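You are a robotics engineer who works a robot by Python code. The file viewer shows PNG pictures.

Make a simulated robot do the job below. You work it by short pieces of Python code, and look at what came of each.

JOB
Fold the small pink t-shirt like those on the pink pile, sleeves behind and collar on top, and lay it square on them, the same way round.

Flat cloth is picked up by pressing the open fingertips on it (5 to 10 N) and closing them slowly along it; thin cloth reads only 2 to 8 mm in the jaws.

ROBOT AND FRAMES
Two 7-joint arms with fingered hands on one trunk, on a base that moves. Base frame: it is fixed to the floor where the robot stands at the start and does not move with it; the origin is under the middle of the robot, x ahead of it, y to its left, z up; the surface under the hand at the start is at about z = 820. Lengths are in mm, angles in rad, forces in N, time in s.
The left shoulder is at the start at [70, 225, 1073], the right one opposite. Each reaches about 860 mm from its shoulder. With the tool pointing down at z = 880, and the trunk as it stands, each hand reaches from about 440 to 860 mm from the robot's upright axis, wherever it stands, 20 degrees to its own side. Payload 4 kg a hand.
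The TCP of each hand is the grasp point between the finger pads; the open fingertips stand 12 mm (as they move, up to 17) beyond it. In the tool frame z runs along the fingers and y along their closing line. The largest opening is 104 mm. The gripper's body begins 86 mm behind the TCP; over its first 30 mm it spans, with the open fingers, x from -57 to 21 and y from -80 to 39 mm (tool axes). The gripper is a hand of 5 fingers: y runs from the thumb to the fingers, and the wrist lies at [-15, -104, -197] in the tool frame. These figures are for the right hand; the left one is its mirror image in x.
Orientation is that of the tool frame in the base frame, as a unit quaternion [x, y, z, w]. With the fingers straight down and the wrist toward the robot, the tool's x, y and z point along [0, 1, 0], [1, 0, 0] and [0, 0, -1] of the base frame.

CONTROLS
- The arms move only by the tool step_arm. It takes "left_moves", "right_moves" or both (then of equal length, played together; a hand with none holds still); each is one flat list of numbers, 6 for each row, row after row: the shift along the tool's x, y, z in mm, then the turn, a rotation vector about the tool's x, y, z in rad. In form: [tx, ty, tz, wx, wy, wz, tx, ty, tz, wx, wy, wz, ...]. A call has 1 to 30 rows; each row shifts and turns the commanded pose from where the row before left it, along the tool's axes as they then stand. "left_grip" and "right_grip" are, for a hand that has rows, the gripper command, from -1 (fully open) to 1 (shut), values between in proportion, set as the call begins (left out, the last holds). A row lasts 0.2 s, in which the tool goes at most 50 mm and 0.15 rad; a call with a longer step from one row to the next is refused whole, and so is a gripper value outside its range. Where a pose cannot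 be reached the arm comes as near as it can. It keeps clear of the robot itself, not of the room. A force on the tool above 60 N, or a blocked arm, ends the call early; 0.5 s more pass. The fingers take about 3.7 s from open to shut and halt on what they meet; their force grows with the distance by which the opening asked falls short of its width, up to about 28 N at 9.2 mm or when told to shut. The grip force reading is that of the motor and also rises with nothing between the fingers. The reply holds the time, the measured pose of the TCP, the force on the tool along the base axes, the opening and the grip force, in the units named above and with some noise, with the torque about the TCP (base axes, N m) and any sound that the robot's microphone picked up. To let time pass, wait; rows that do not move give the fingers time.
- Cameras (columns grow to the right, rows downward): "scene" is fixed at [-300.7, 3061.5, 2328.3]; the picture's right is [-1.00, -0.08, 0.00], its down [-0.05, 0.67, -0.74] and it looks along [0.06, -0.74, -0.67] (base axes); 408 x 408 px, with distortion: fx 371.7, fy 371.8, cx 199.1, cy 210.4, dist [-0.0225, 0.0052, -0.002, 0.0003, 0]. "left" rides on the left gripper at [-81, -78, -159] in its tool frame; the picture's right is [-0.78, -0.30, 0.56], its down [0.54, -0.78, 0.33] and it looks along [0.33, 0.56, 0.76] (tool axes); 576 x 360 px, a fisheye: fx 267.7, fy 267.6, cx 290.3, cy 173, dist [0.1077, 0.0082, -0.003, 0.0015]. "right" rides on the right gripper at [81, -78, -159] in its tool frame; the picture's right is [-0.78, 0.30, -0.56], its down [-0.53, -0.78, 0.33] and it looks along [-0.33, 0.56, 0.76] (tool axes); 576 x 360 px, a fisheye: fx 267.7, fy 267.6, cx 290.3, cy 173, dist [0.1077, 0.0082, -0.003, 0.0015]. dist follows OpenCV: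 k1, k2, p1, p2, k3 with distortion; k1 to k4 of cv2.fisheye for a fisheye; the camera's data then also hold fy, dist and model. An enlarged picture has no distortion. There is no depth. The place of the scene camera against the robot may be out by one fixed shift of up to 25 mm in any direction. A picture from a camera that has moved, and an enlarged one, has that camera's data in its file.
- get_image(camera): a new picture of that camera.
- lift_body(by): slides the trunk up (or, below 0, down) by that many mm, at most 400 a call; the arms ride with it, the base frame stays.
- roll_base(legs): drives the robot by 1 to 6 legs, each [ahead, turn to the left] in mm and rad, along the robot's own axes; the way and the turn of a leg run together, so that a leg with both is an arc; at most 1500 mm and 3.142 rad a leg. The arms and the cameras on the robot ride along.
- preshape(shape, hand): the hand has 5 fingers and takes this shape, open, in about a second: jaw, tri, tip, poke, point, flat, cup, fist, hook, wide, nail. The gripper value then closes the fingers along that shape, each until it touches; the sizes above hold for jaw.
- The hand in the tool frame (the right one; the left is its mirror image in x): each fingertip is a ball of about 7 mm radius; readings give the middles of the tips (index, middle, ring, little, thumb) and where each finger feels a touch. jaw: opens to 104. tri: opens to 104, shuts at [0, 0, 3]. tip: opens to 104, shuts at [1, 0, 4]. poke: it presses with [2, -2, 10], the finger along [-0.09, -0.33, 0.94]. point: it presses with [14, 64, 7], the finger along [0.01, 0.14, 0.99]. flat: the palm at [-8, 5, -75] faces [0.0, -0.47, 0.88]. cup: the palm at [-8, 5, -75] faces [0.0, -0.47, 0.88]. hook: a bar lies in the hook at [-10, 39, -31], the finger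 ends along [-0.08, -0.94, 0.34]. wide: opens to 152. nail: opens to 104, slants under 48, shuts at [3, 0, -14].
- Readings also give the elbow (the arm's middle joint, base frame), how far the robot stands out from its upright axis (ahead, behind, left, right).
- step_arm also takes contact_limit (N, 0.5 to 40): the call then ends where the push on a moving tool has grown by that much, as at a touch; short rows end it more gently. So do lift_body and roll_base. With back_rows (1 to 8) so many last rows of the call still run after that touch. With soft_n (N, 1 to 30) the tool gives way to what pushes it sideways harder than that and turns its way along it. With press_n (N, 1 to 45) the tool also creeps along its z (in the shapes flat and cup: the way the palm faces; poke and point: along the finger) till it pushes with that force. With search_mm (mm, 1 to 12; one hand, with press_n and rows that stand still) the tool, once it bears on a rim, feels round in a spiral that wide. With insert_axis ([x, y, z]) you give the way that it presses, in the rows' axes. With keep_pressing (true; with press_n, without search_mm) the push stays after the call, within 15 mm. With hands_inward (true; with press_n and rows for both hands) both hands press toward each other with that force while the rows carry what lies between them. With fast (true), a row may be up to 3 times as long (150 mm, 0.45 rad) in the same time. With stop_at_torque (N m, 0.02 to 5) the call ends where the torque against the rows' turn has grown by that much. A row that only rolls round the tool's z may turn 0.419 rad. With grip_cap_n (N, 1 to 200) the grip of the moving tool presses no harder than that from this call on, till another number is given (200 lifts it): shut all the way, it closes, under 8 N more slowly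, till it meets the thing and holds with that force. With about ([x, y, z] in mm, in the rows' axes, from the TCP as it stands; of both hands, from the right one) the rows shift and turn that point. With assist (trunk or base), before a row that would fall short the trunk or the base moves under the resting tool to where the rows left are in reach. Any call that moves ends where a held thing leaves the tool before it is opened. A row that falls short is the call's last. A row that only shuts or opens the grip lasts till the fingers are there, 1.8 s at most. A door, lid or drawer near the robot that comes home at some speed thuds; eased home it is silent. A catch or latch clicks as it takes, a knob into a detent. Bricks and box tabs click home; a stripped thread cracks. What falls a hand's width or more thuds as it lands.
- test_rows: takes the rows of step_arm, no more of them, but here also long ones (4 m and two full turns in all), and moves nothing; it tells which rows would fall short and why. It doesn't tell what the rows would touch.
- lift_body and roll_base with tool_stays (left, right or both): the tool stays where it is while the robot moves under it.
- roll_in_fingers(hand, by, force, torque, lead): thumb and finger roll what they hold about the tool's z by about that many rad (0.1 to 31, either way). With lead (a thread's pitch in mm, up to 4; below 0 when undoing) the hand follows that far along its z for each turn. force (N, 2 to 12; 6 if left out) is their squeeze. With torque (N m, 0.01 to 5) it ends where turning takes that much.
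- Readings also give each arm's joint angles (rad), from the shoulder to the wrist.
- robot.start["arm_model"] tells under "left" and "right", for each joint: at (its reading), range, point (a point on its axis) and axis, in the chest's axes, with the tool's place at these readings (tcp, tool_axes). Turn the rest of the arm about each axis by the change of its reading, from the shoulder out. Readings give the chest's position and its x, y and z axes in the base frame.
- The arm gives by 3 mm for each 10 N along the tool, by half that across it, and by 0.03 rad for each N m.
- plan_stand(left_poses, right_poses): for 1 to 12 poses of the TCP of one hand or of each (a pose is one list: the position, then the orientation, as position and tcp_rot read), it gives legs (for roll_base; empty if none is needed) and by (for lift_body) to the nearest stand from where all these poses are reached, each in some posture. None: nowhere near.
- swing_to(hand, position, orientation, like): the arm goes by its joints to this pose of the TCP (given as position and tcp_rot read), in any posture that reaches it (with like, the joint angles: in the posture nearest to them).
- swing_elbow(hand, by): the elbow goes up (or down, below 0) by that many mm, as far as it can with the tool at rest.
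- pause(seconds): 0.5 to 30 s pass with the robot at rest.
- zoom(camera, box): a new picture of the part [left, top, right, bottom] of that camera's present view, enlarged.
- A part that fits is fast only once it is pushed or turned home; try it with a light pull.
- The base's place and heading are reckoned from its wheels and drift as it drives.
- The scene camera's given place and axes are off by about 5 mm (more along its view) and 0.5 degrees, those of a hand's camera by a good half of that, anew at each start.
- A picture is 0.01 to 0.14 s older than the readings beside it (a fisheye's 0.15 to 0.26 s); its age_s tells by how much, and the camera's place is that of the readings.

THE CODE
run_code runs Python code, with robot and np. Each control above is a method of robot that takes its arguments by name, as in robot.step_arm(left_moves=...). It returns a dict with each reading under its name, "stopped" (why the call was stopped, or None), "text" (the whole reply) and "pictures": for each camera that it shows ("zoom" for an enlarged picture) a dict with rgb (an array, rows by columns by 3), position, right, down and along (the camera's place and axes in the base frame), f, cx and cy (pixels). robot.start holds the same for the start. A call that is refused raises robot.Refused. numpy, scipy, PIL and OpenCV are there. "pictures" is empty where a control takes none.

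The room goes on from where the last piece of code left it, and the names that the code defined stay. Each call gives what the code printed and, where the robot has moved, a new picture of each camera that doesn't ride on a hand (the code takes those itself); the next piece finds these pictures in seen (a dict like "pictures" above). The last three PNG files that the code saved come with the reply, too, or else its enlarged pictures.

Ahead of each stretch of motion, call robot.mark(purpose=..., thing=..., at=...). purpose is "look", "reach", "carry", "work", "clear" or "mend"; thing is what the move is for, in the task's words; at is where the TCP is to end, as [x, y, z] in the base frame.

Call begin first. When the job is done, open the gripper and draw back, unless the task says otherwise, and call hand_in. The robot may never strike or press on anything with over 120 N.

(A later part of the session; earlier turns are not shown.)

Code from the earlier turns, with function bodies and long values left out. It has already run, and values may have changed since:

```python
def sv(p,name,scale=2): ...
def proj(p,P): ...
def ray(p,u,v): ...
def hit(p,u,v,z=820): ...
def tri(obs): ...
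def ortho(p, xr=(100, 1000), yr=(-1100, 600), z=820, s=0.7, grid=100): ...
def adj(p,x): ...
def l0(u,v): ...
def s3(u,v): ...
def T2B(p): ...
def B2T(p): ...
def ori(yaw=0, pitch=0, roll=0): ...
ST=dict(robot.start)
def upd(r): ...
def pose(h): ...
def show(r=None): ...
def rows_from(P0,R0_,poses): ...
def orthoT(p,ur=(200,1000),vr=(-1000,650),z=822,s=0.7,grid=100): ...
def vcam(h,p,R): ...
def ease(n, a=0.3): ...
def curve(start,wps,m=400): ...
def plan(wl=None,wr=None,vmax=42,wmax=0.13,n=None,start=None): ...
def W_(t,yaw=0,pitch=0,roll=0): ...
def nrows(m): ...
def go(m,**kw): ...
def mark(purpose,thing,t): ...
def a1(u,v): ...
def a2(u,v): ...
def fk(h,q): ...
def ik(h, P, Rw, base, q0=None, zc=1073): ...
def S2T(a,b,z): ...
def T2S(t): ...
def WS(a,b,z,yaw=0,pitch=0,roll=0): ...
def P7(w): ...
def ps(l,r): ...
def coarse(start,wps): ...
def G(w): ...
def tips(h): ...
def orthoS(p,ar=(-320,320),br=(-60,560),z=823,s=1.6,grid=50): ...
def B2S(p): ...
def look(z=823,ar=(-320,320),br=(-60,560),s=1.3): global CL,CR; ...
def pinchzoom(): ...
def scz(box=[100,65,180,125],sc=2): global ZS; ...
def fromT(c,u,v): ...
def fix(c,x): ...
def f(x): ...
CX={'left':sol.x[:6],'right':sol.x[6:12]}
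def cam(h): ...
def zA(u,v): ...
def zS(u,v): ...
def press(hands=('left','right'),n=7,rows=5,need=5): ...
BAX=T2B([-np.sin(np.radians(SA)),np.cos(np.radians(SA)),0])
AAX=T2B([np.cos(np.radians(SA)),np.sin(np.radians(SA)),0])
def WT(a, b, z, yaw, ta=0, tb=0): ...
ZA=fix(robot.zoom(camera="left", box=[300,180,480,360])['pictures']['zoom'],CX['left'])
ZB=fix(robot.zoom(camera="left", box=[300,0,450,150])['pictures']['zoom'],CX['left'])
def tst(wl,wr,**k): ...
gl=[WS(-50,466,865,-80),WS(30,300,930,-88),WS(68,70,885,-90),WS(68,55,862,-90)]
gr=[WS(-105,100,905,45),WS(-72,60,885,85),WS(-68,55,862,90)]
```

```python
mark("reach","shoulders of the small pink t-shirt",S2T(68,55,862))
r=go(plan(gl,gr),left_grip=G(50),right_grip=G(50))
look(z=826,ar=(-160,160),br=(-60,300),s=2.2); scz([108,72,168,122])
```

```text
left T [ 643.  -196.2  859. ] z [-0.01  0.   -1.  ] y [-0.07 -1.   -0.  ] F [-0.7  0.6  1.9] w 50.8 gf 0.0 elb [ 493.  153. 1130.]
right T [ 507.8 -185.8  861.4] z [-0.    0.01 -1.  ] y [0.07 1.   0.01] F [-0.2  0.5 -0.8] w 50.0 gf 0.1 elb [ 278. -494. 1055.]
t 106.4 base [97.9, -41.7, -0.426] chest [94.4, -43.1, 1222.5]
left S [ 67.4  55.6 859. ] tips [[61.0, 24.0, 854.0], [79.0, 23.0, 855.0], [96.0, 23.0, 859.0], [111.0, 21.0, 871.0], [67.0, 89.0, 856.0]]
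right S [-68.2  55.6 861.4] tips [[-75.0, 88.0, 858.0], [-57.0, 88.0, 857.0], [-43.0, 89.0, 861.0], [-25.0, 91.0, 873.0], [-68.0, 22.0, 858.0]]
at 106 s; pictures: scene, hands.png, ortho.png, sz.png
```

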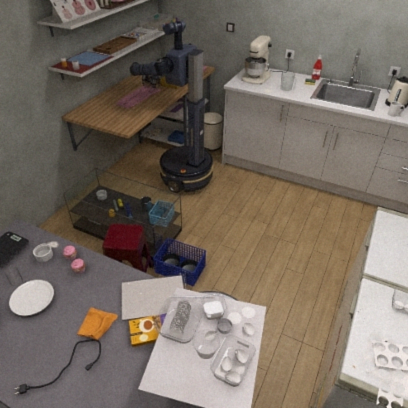

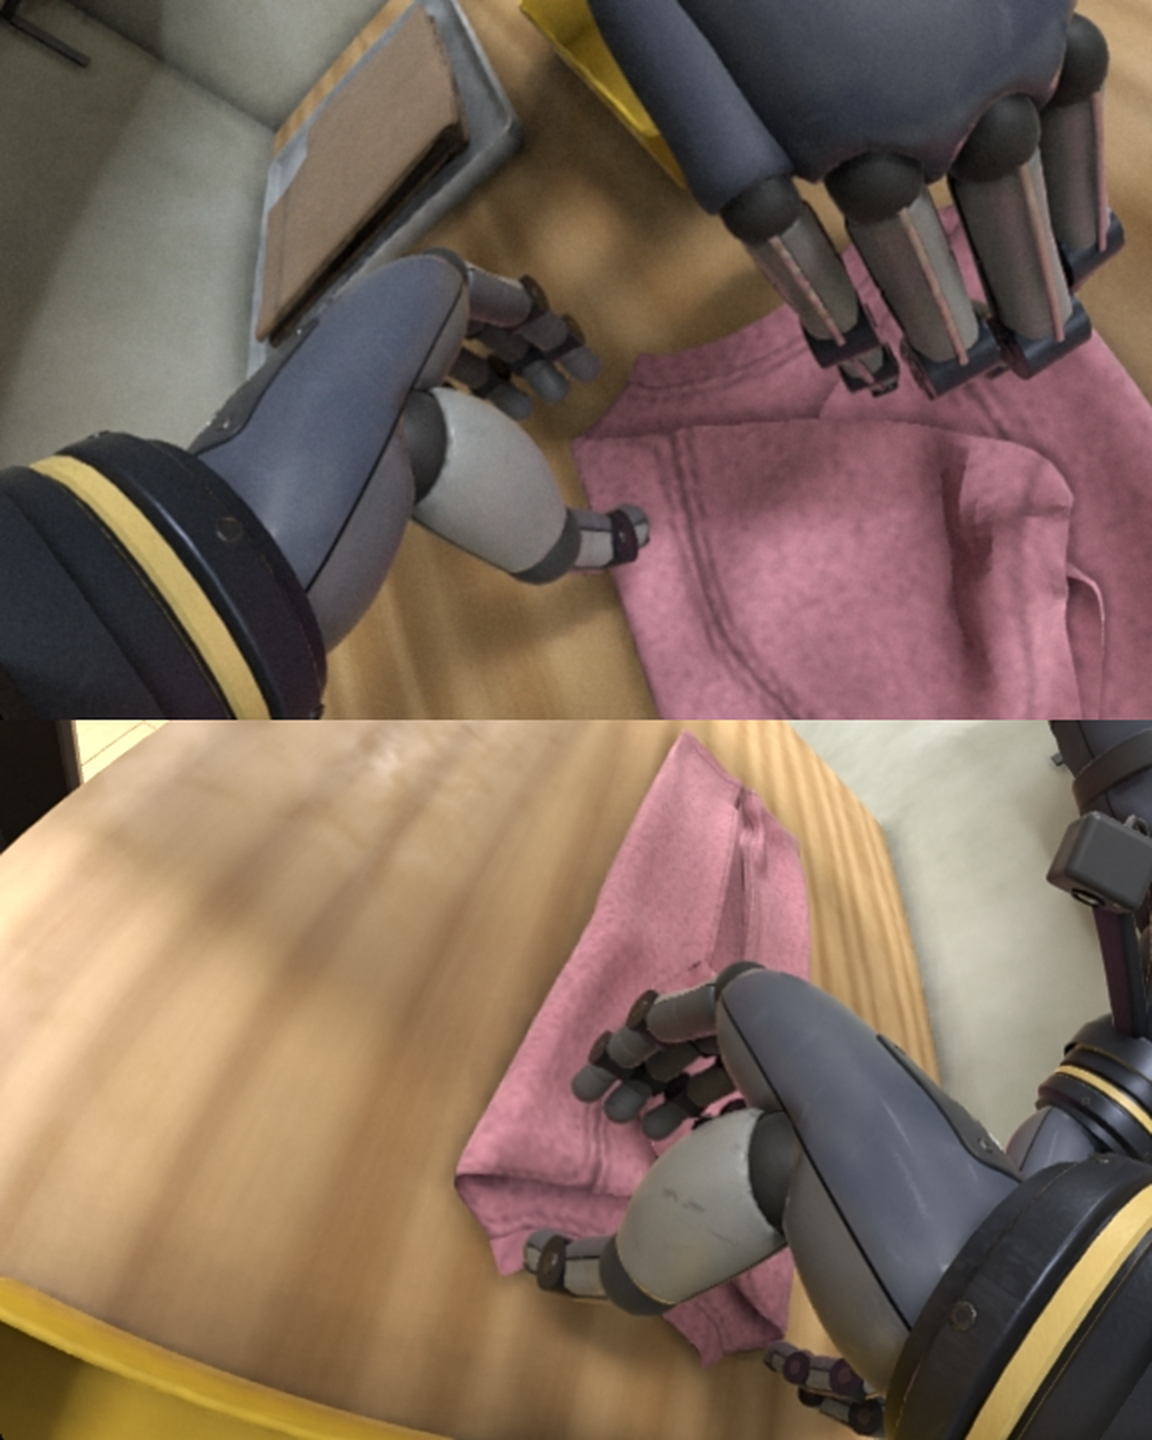

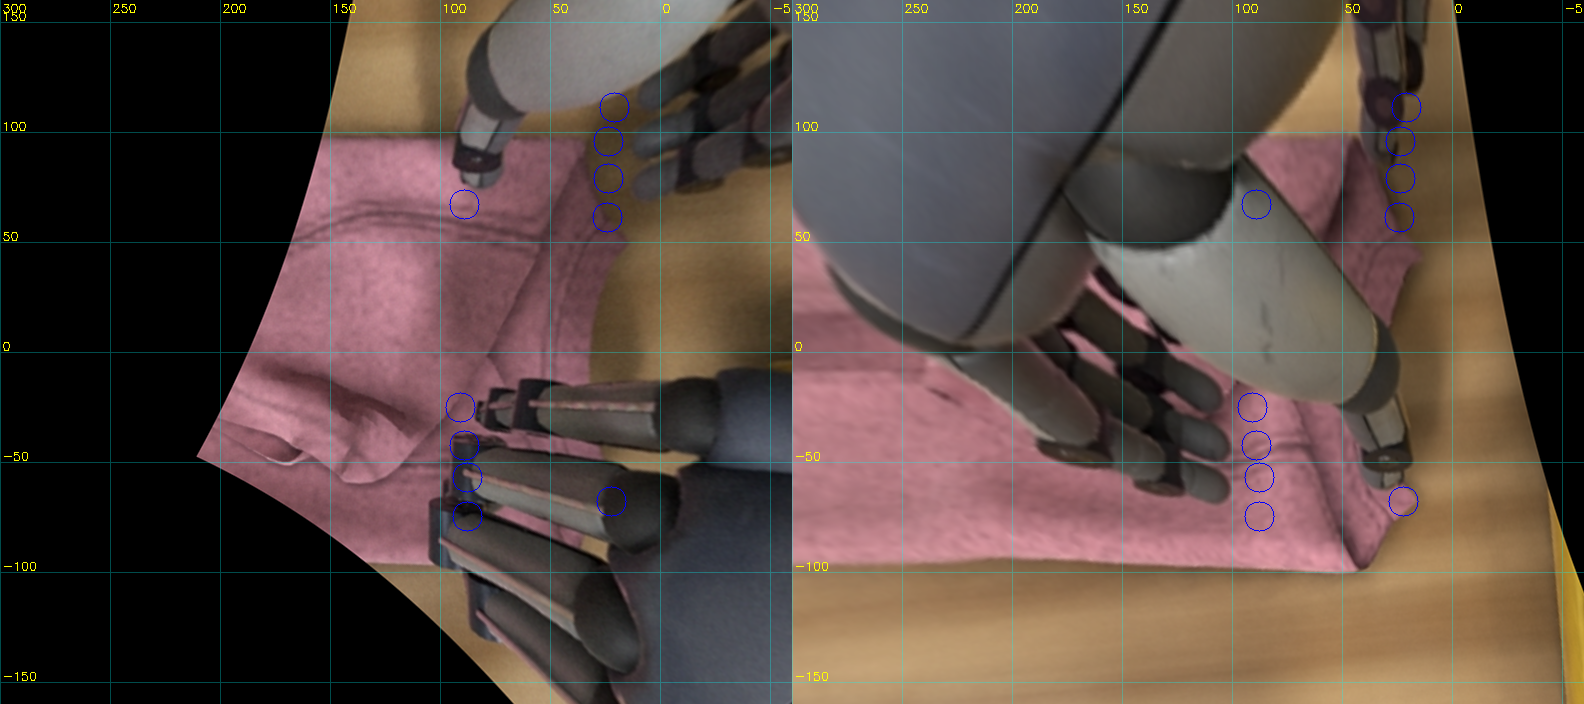

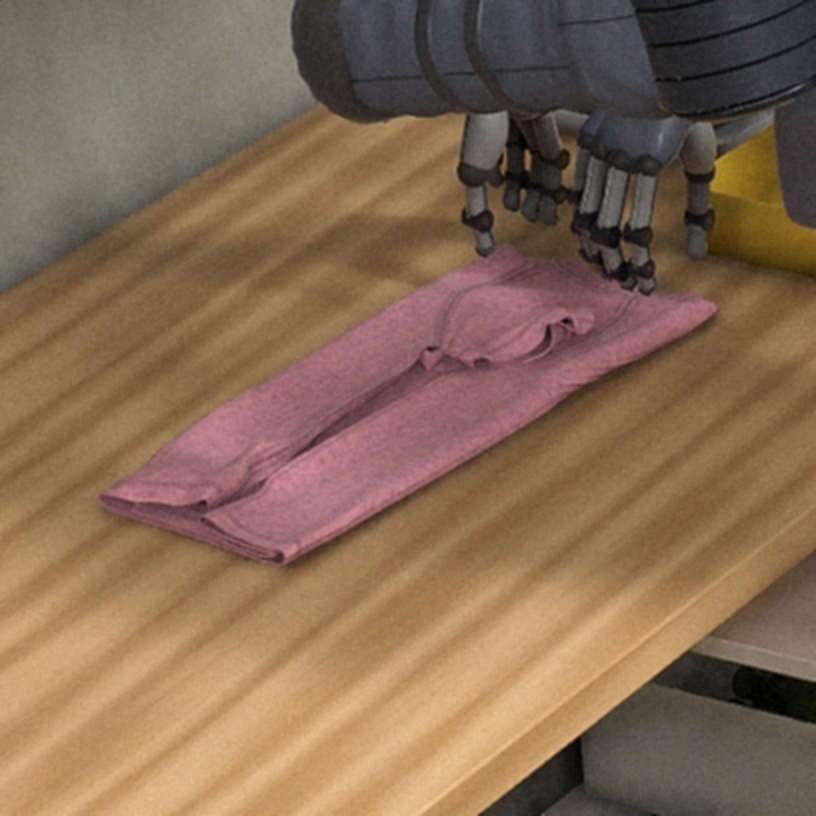

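```python
r=go(plan([WS(66,70,850,-90,-0.5),WS(66,72,837,-90,-0.5)],[WS(-70,68,850,90,2),WS(-70,70,837,90,2)],vmax=12))
if press(n=8,need=6):
    mark("work","pinch the shoulders",S2T(66,96,836))
    r=upd(robot.step_arm(left_moves=[0,-2.7,0,0,0,0]*9+[0]*6*3,right_moves=[0,2.7,0,0,0,0]*9+[0]*6*3,press_n=8,left_grip=1,right_grip=1,grip_cap_n=16)); show(r)
    print(ST['left_fingertips'],ST['right_fingertips'])
    look(z=826,ar=(-160,160),br=(-60,300),s=2.2); pinchzoom()
```

```text
left T [ 643.3 -179.3  837.2] z [ 0.    0.01 -1.  ] y [-0.07 -1.   -0.01] F [-0.6 -0.6  2. ] w 50.8 gf 0.0 elb [ 490.  167. 1112.]
right T [ 507.5 -171.4  836.5] z [ 0.01  0.03 -1.  ] y [0.07 1.   0.03] F [0.2 0.2 0.2] w 50.0 gf 0.1 elb [ 277. -484. 1041.]
t 107.7 base [97.9, -41.7, -0.426] chest [94.2, -43.2, 1221.6]
press [7.1, 8.2] [834.0, 834.4]
left T [ 643.6 -156.9  834.8] z [ 0.    0.01 -1.  ] y [-0.07 -1.   -0.01] F [-3.  -1.7  7.2] w 0.0 gf 15.6 elb [ 492.  189. 1109.]
right T [ 509.8 -145.7  834.9] z [ 0.01  0.03 -1.  ] y [0.07 1.   0.04] F [1.1 0.3 6.9] w 0.0 gf 16.0 elb [ 288. -471. 1029.]
t 111.7 base [97.9, -41.6, -0.426] chest [93.1, -42.1, 1221.5]
[[-2.5, 2.1, 3.7], [12.5, 3.9, 3.8], [27.5, -0.5, -1.1], [43.3, 1.8, -12.9], [2.2, -12.7, 4.0]] [[9.0, 0.9, 3.1], [-10.9, 4.1, 3.9], [-26.4, 0.4, 0.6], [-43.0, 2.3, -12.5], [-0.7, -14.9, 3.8]]
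left S [ 65.   94.9 834.8] tips [[62.0, 93.0, 831.0], [78.0, 91.0, 831.0], [92.0, 95.0, 836.0], [108.0, 93.0, 848.0], [67.0, 108.0, 831.0]]
right S [-69.2  95.8 834.9] tips [[-78.0, 97.0, 832.0], [-58.0, 100.0, 831.0], [-43.0, 96.0, 835.0], [-26.0, 98.0, 848.0], [-68.0, 81.0, 831.0]]
at 112 s; pictures: scene, hands.png, ortho.png, pz.png
```

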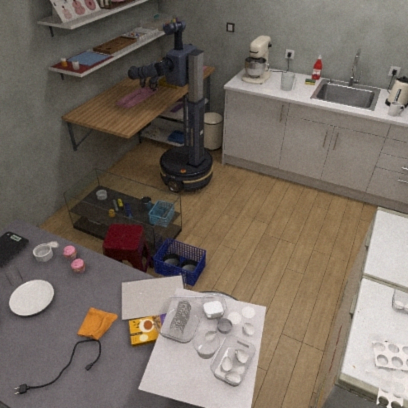

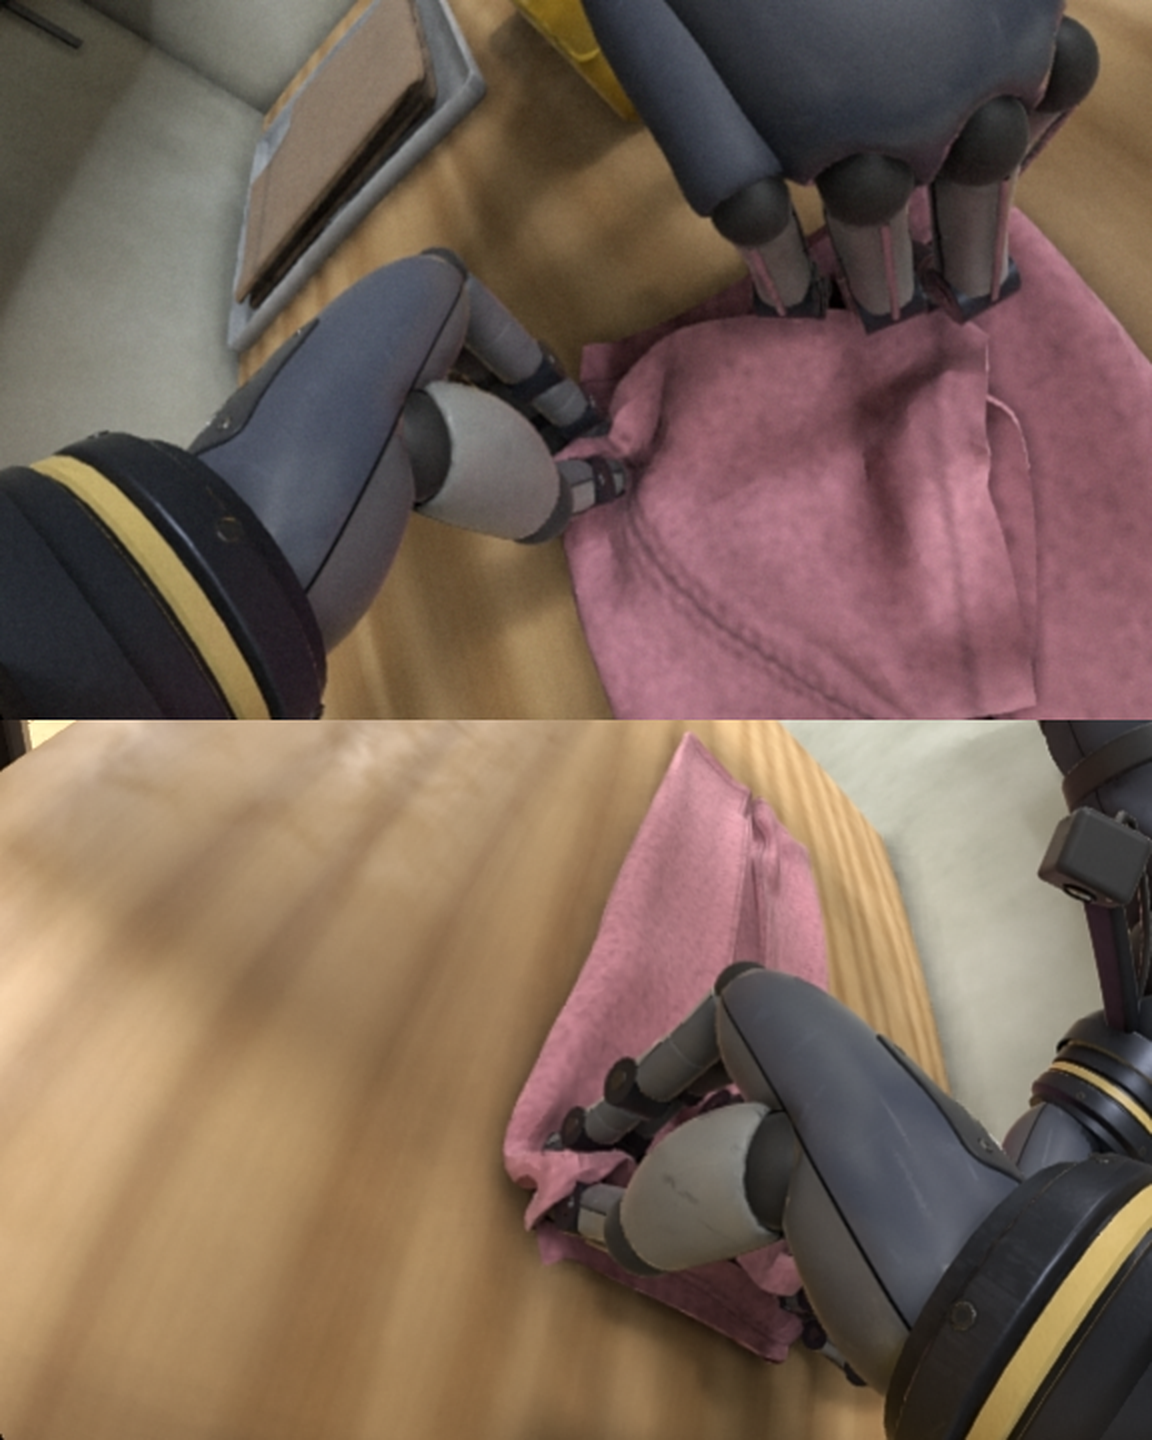

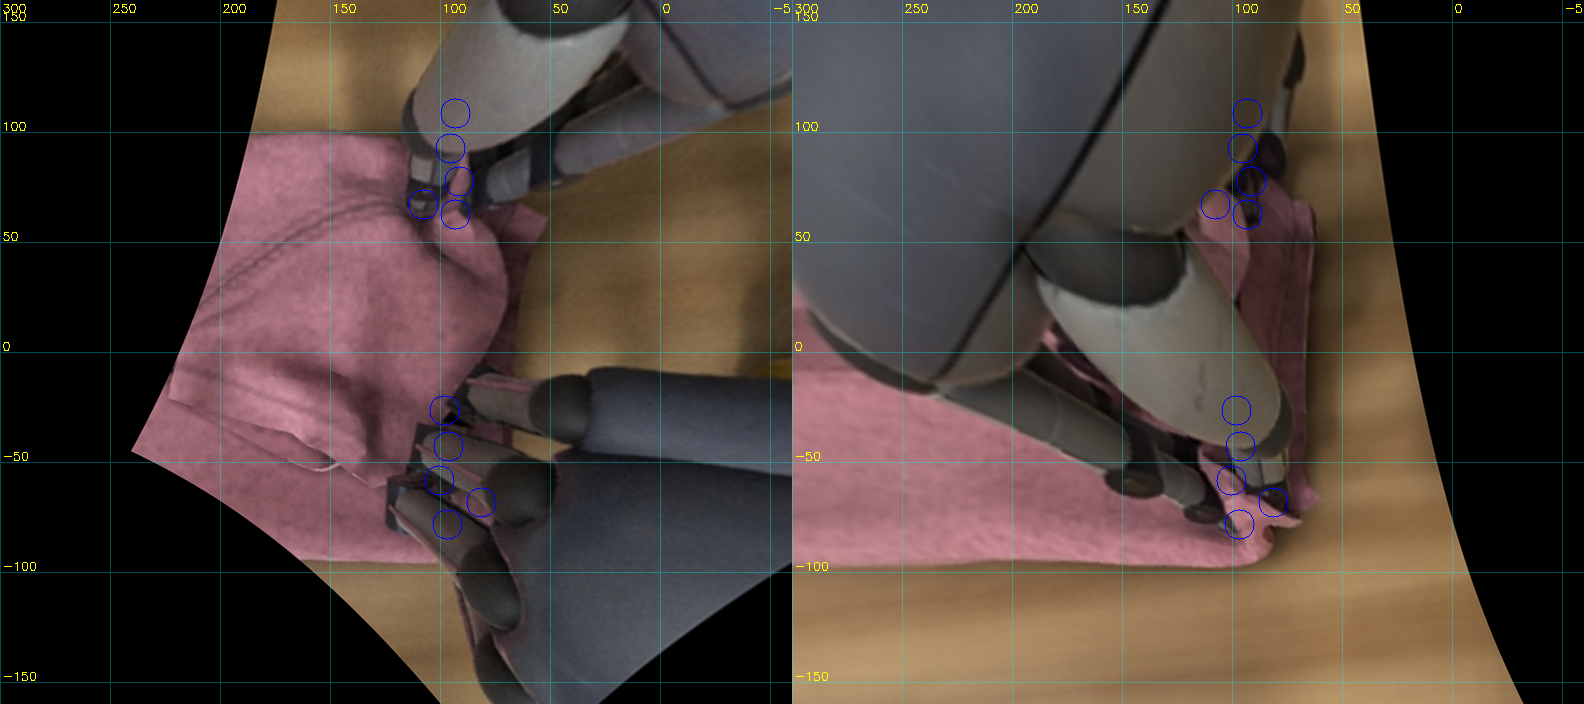

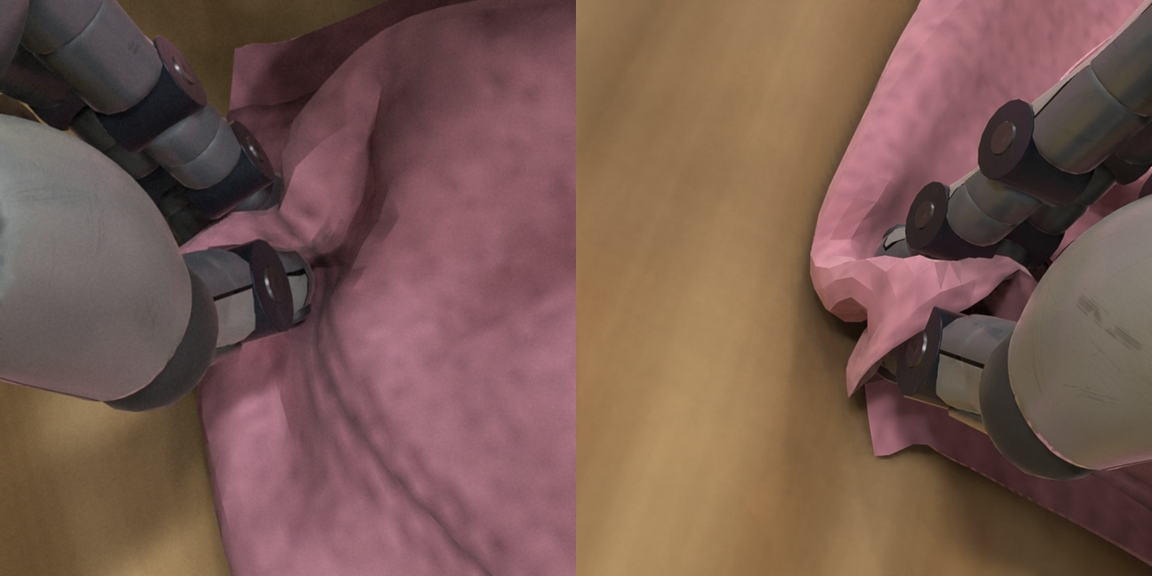

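```python
mark("work","fold the collar end onto the hem",S2T(65,425,875))
tl,tr=34,-15
fl1=[WS(65,122,872,-90,tl*.2),WS(65,185,928,-90,tl*.5),WS(65,265,958,-90,tl*.72)]
fr1=[WS(-70,122,872,90,0),WS(-70,185,928,90,tr*.4),WS(-70,265,958,90,tr*.7)]
fl2=[WS(65,345,940,-90,tl*.9),WS(65,415,882,-90,tl)]; fr2=[WS(-70,345,940,90,tr*.9),WS(-70,415,882,90,tr)]
print(tst(fl1+fl2,fr1+fr2,vmax=26))
r=go(plan(fl1,fr1,vmax=26)); look(z=830,ar=(-200,200)); scz([108,66,168,122])
```

```text
['every row is in reach']
left T [658.6  14.1 953.6] z [-0.03 -0.41 -0.91] y [-0.07 -0.91  0.41] F [-2.6 -0.4 -0.4] w 0.0 gf 15.9 elb [ 445.  382. 1105.]
right T [523.5  21.8 953.7] z [-0.03 -0.18 -0.98] y [ 0.07  0.98 -0.18] F [ 0.2  0.7 -0.2] w 0.0 gf 16.4 elb [ 436. -317. 1053.]
t 114.7 base [97.9, -41.7, -0.426] chest [94.5, -43.1, 1221.4]
left S [ 66.8 266.5 953.6] tips [[64.0, 263.0, 951.0], [79.0, 262.0, 952.0], [94.0, 267.0, 954.0], [110.0, 270.0, 966.0], [69.0, 276.0, 945.0]]
right S [-68.5 263.8 953.7] tips [[-78.0, 263.0, 952.0], [-56.0, 267.0, 949.0], [-42.0, 264.0, 953.0], [-25.0, 268.0, 965.0], [-66.0, 251.0, 953.0]]
at 115 s; pictures: scene, hands.png, ortho.png, sz.png
```

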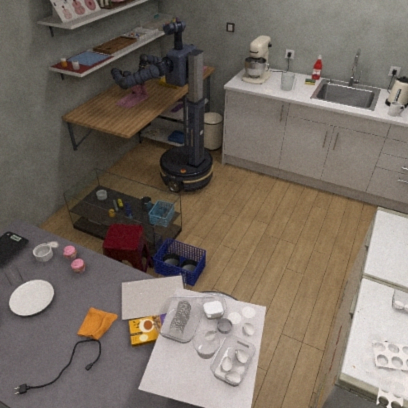

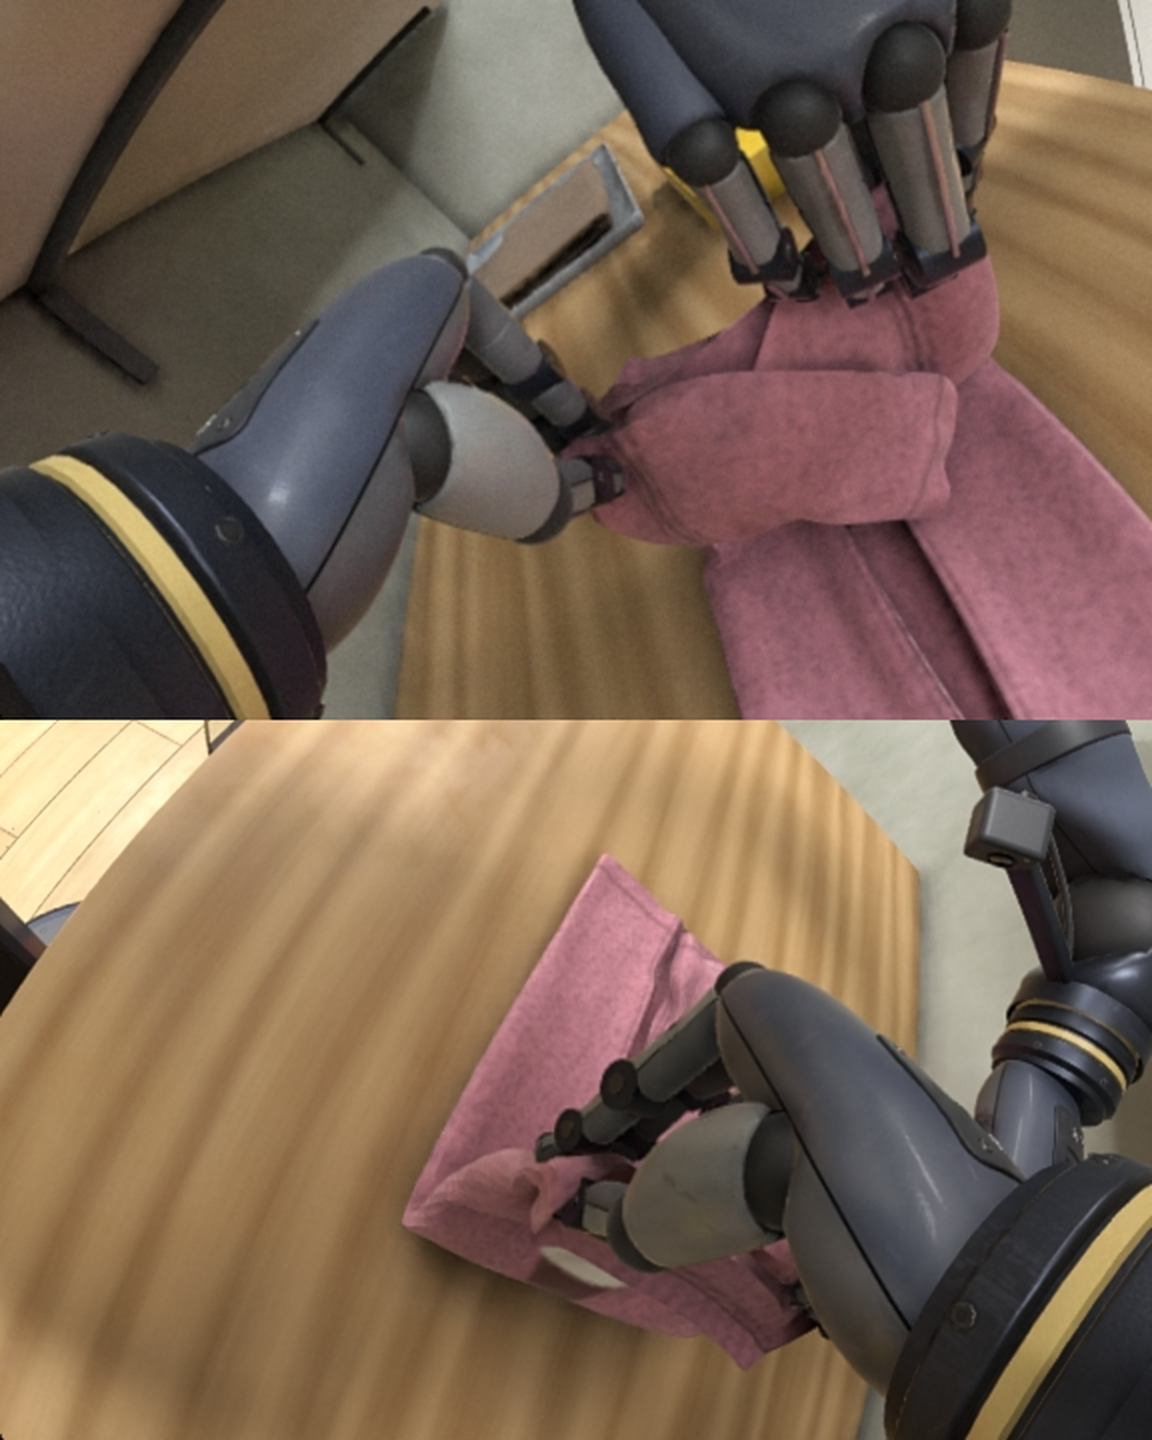

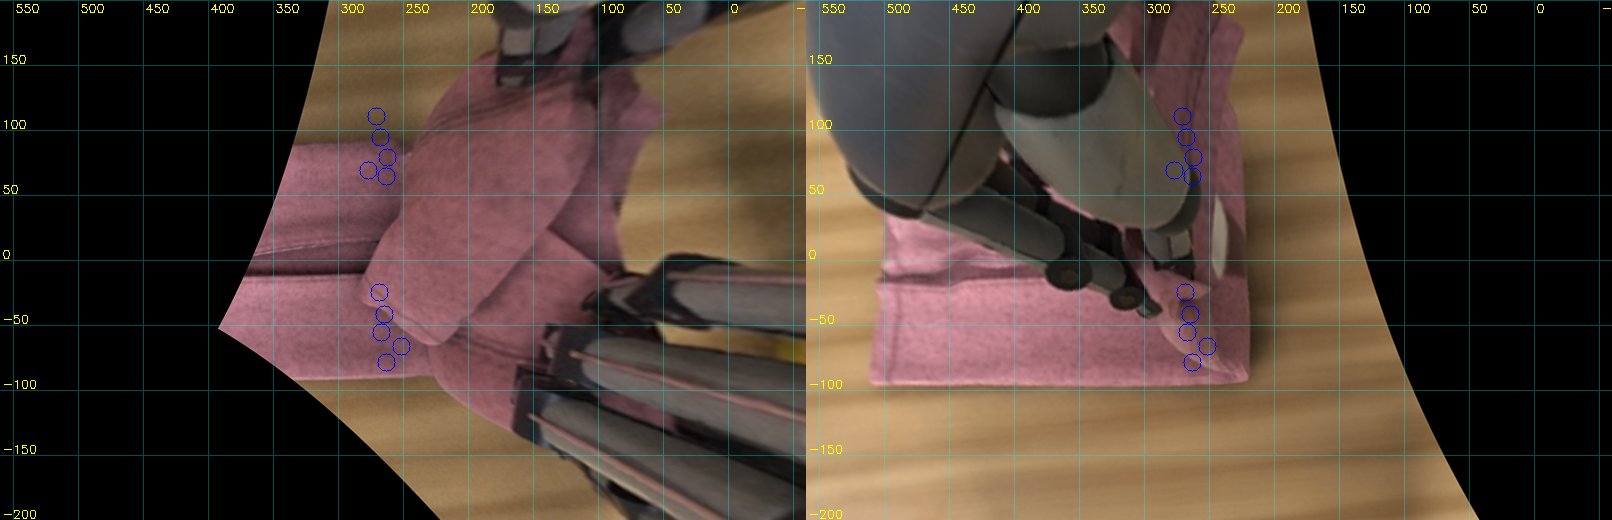

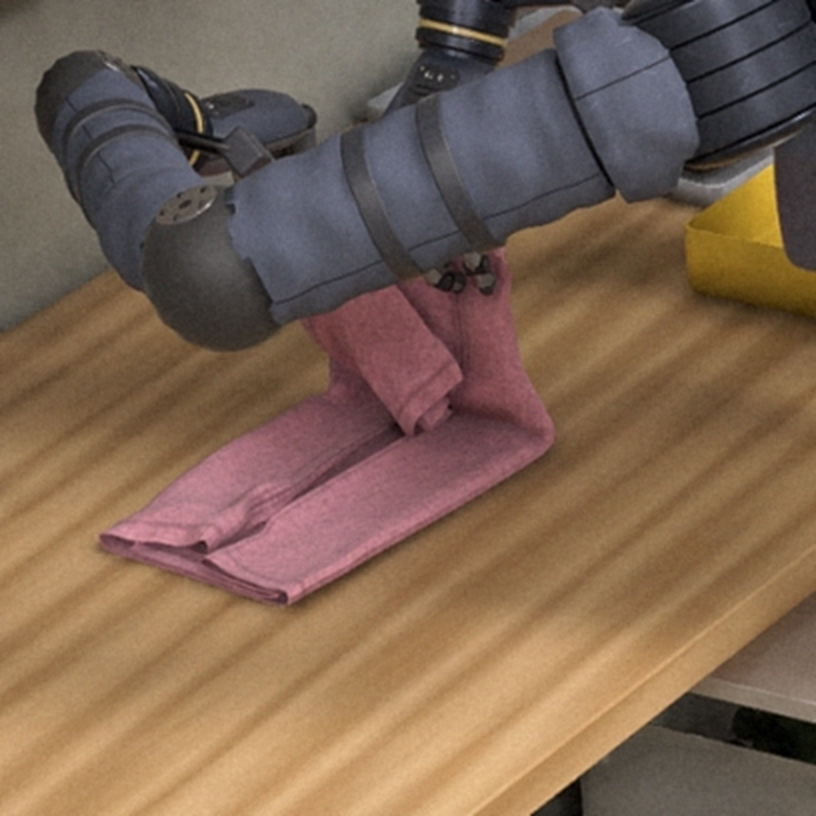

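```python
r=go(plan(fl2,fr2,vmax=22)); look(z=834,ar=(-160,160),br=(200,560),s=2.2); scz([108,80,156,124])
```

```text
left T [668.  161.9 881.3] z [-0.04 -0.56 -0.83] y [-0.06 -0.82  0.56] F [-0.8  1.2  3. ] w 0.0 gf 15.9 elb [ 403.  410. 1068.]
right T [533.4 173.7 881.7] z [-0.02 -0.26 -0.97] y [ 0.07  0.96 -0.26] F [ 1.   0.8 -1. ] w 0.0 gf 16.3 elb [ 465. -178. 1093.]
t 117.5 base [97.9, -41.7, -0.426] chest [94.6, -42.8, 1222.3]
left S [ 64.8 414.6 881.3] tips [[62.0, 411.0, 879.0], [77.0, 409.0, 880.0], [92.0, 416.0, 882.0], [108.0, 420.0, 893.0], [67.0, 423.0, 871.0]]
right S [-70.2 416.1 881.7] tips [[-80.0, 415.0, 880.0], [-57.0, 418.0, 877.0], [-44.0, 416.0, 881.0], [-27.0, 422.0, 893.0], [-68.0, 403.0, 882.0]]
at 119 s; pictures: scene, hands.png, ortho.png, sz.png
```

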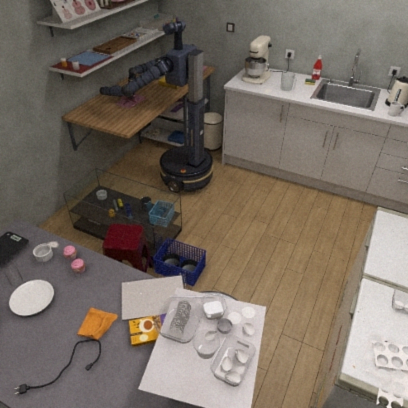

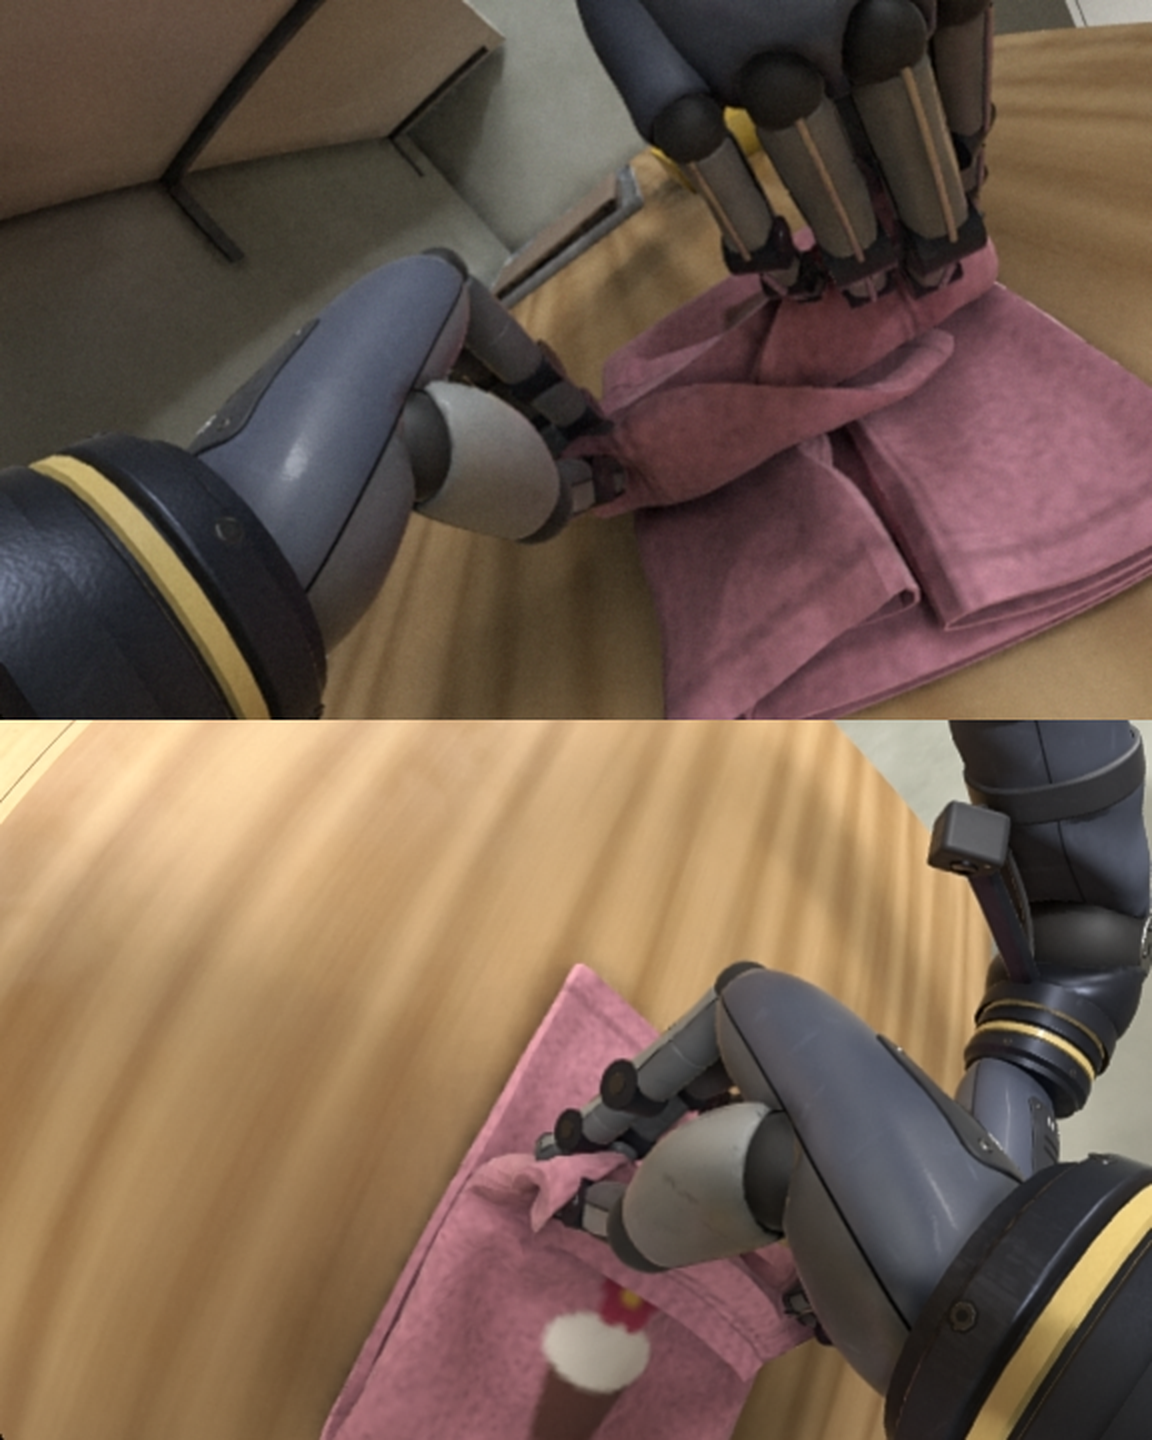

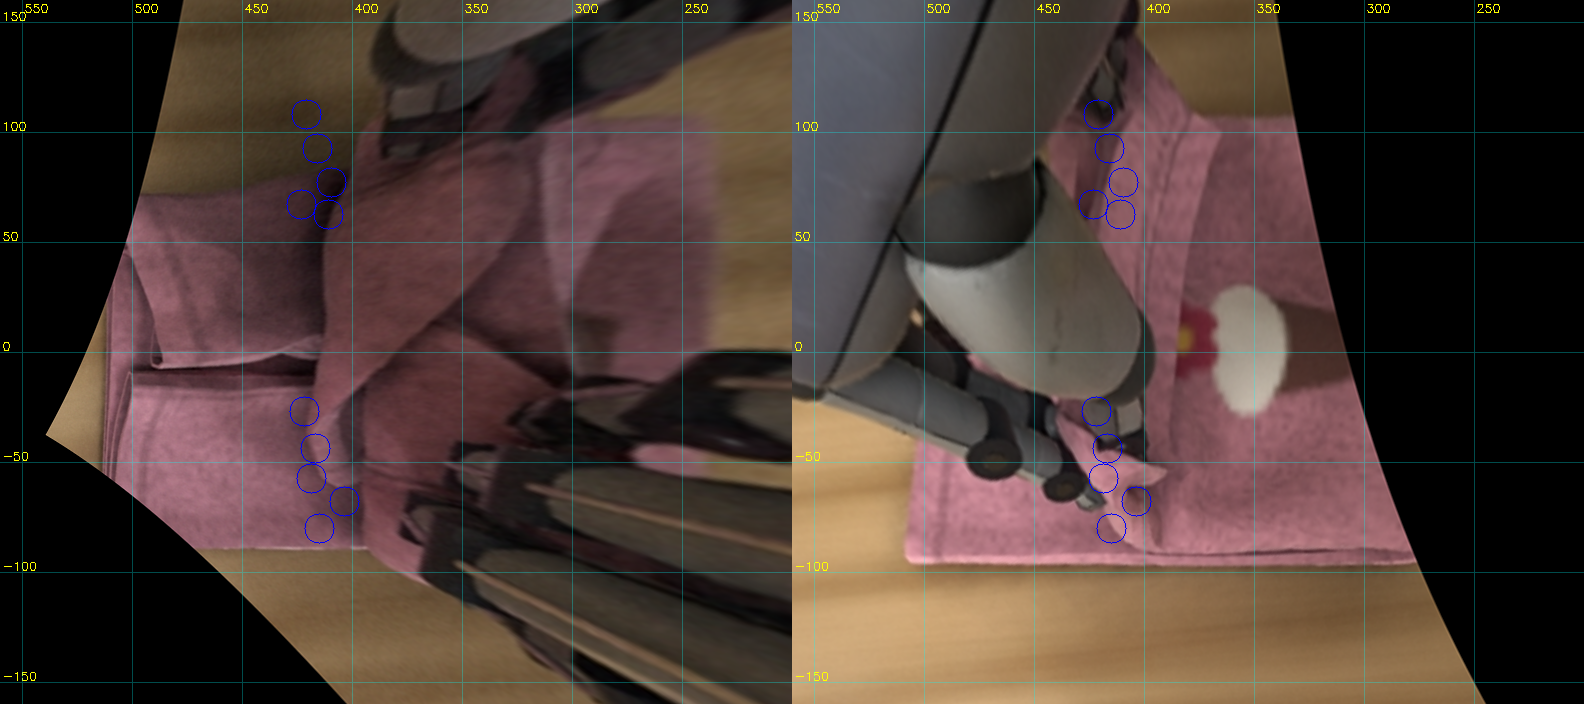

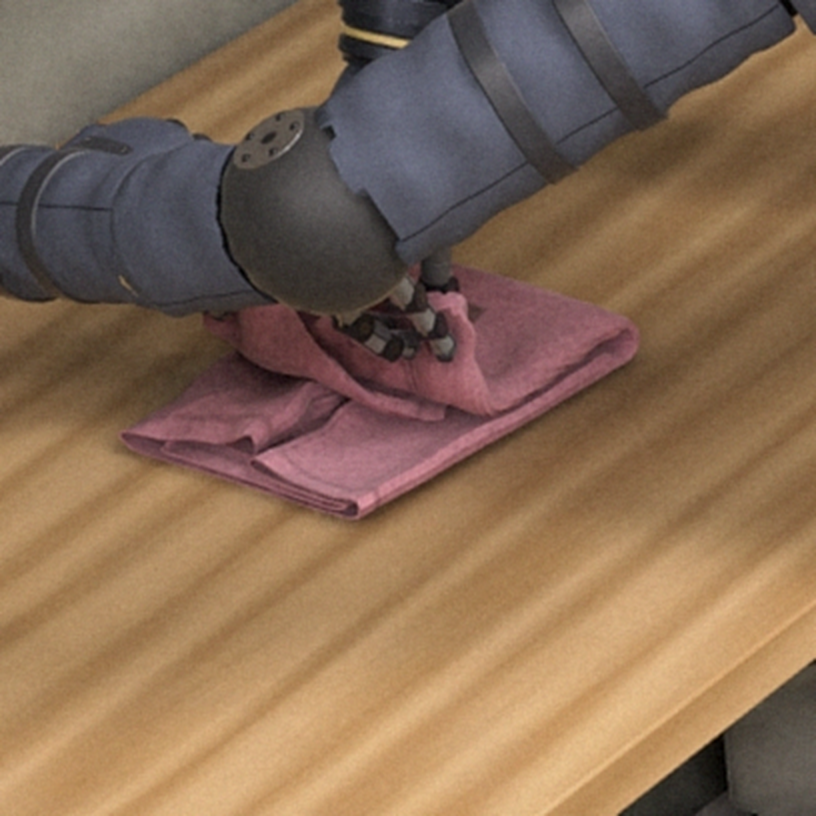

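```python
fl3=[WS(61,437,876,-90,36)]; fr3=[WS(-74,437,876,90,-15)]
t=tst(fl3,fr3,vmax=8); print(t)
if t[0].startswith('every'):
    r=go(plan(fl3,fr3,vmax=8)); look(z=838,ar=(-160,160),br=(200,560),s=2.2); scz([108,80,156,124])
```

```text
['every row is in reach']
left T [666.5 184.8 876.8] z [-0.04 -0.58 -0.81] y [-0.07 -0.81  0.59] F [-1.6  0.7  0.9] w 0.0 gf 16.2 elb [ 401.  410. 1066.]
right T [531.5 194.9 876.4] z [-0.02 -0.27 -0.96] y [ 0.08  0.96 -0.27] F [-0.   0.6 -1. ] w 0.0 gf 15.9 elb [ 464. -156. 1105.]
t 121.1 base [97.9, -41.7, -0.426] chest [94.7, -42.7, 1222.7]
left S [ 61.6 437.3 876.8] tips [[59.0, 433.0, 875.0], [74.0, 432.0, 876.0], [89.0, 438.0, 878.0], [105.0, 443.0, 889.0], [64.0, 445.0, 866.0]]
right S [-73.8 437.  876.4] tips [[-84.0, 436.0, 875.0], [-61.0, 439.0, 872.0], [-47.0, 437.0, 876.0], [-31.0, 442.0, 888.0], [-72.0, 424.0, 877.0]]
at 121 s; pictures: scene, hands.png, ortho.png, sz.png
```

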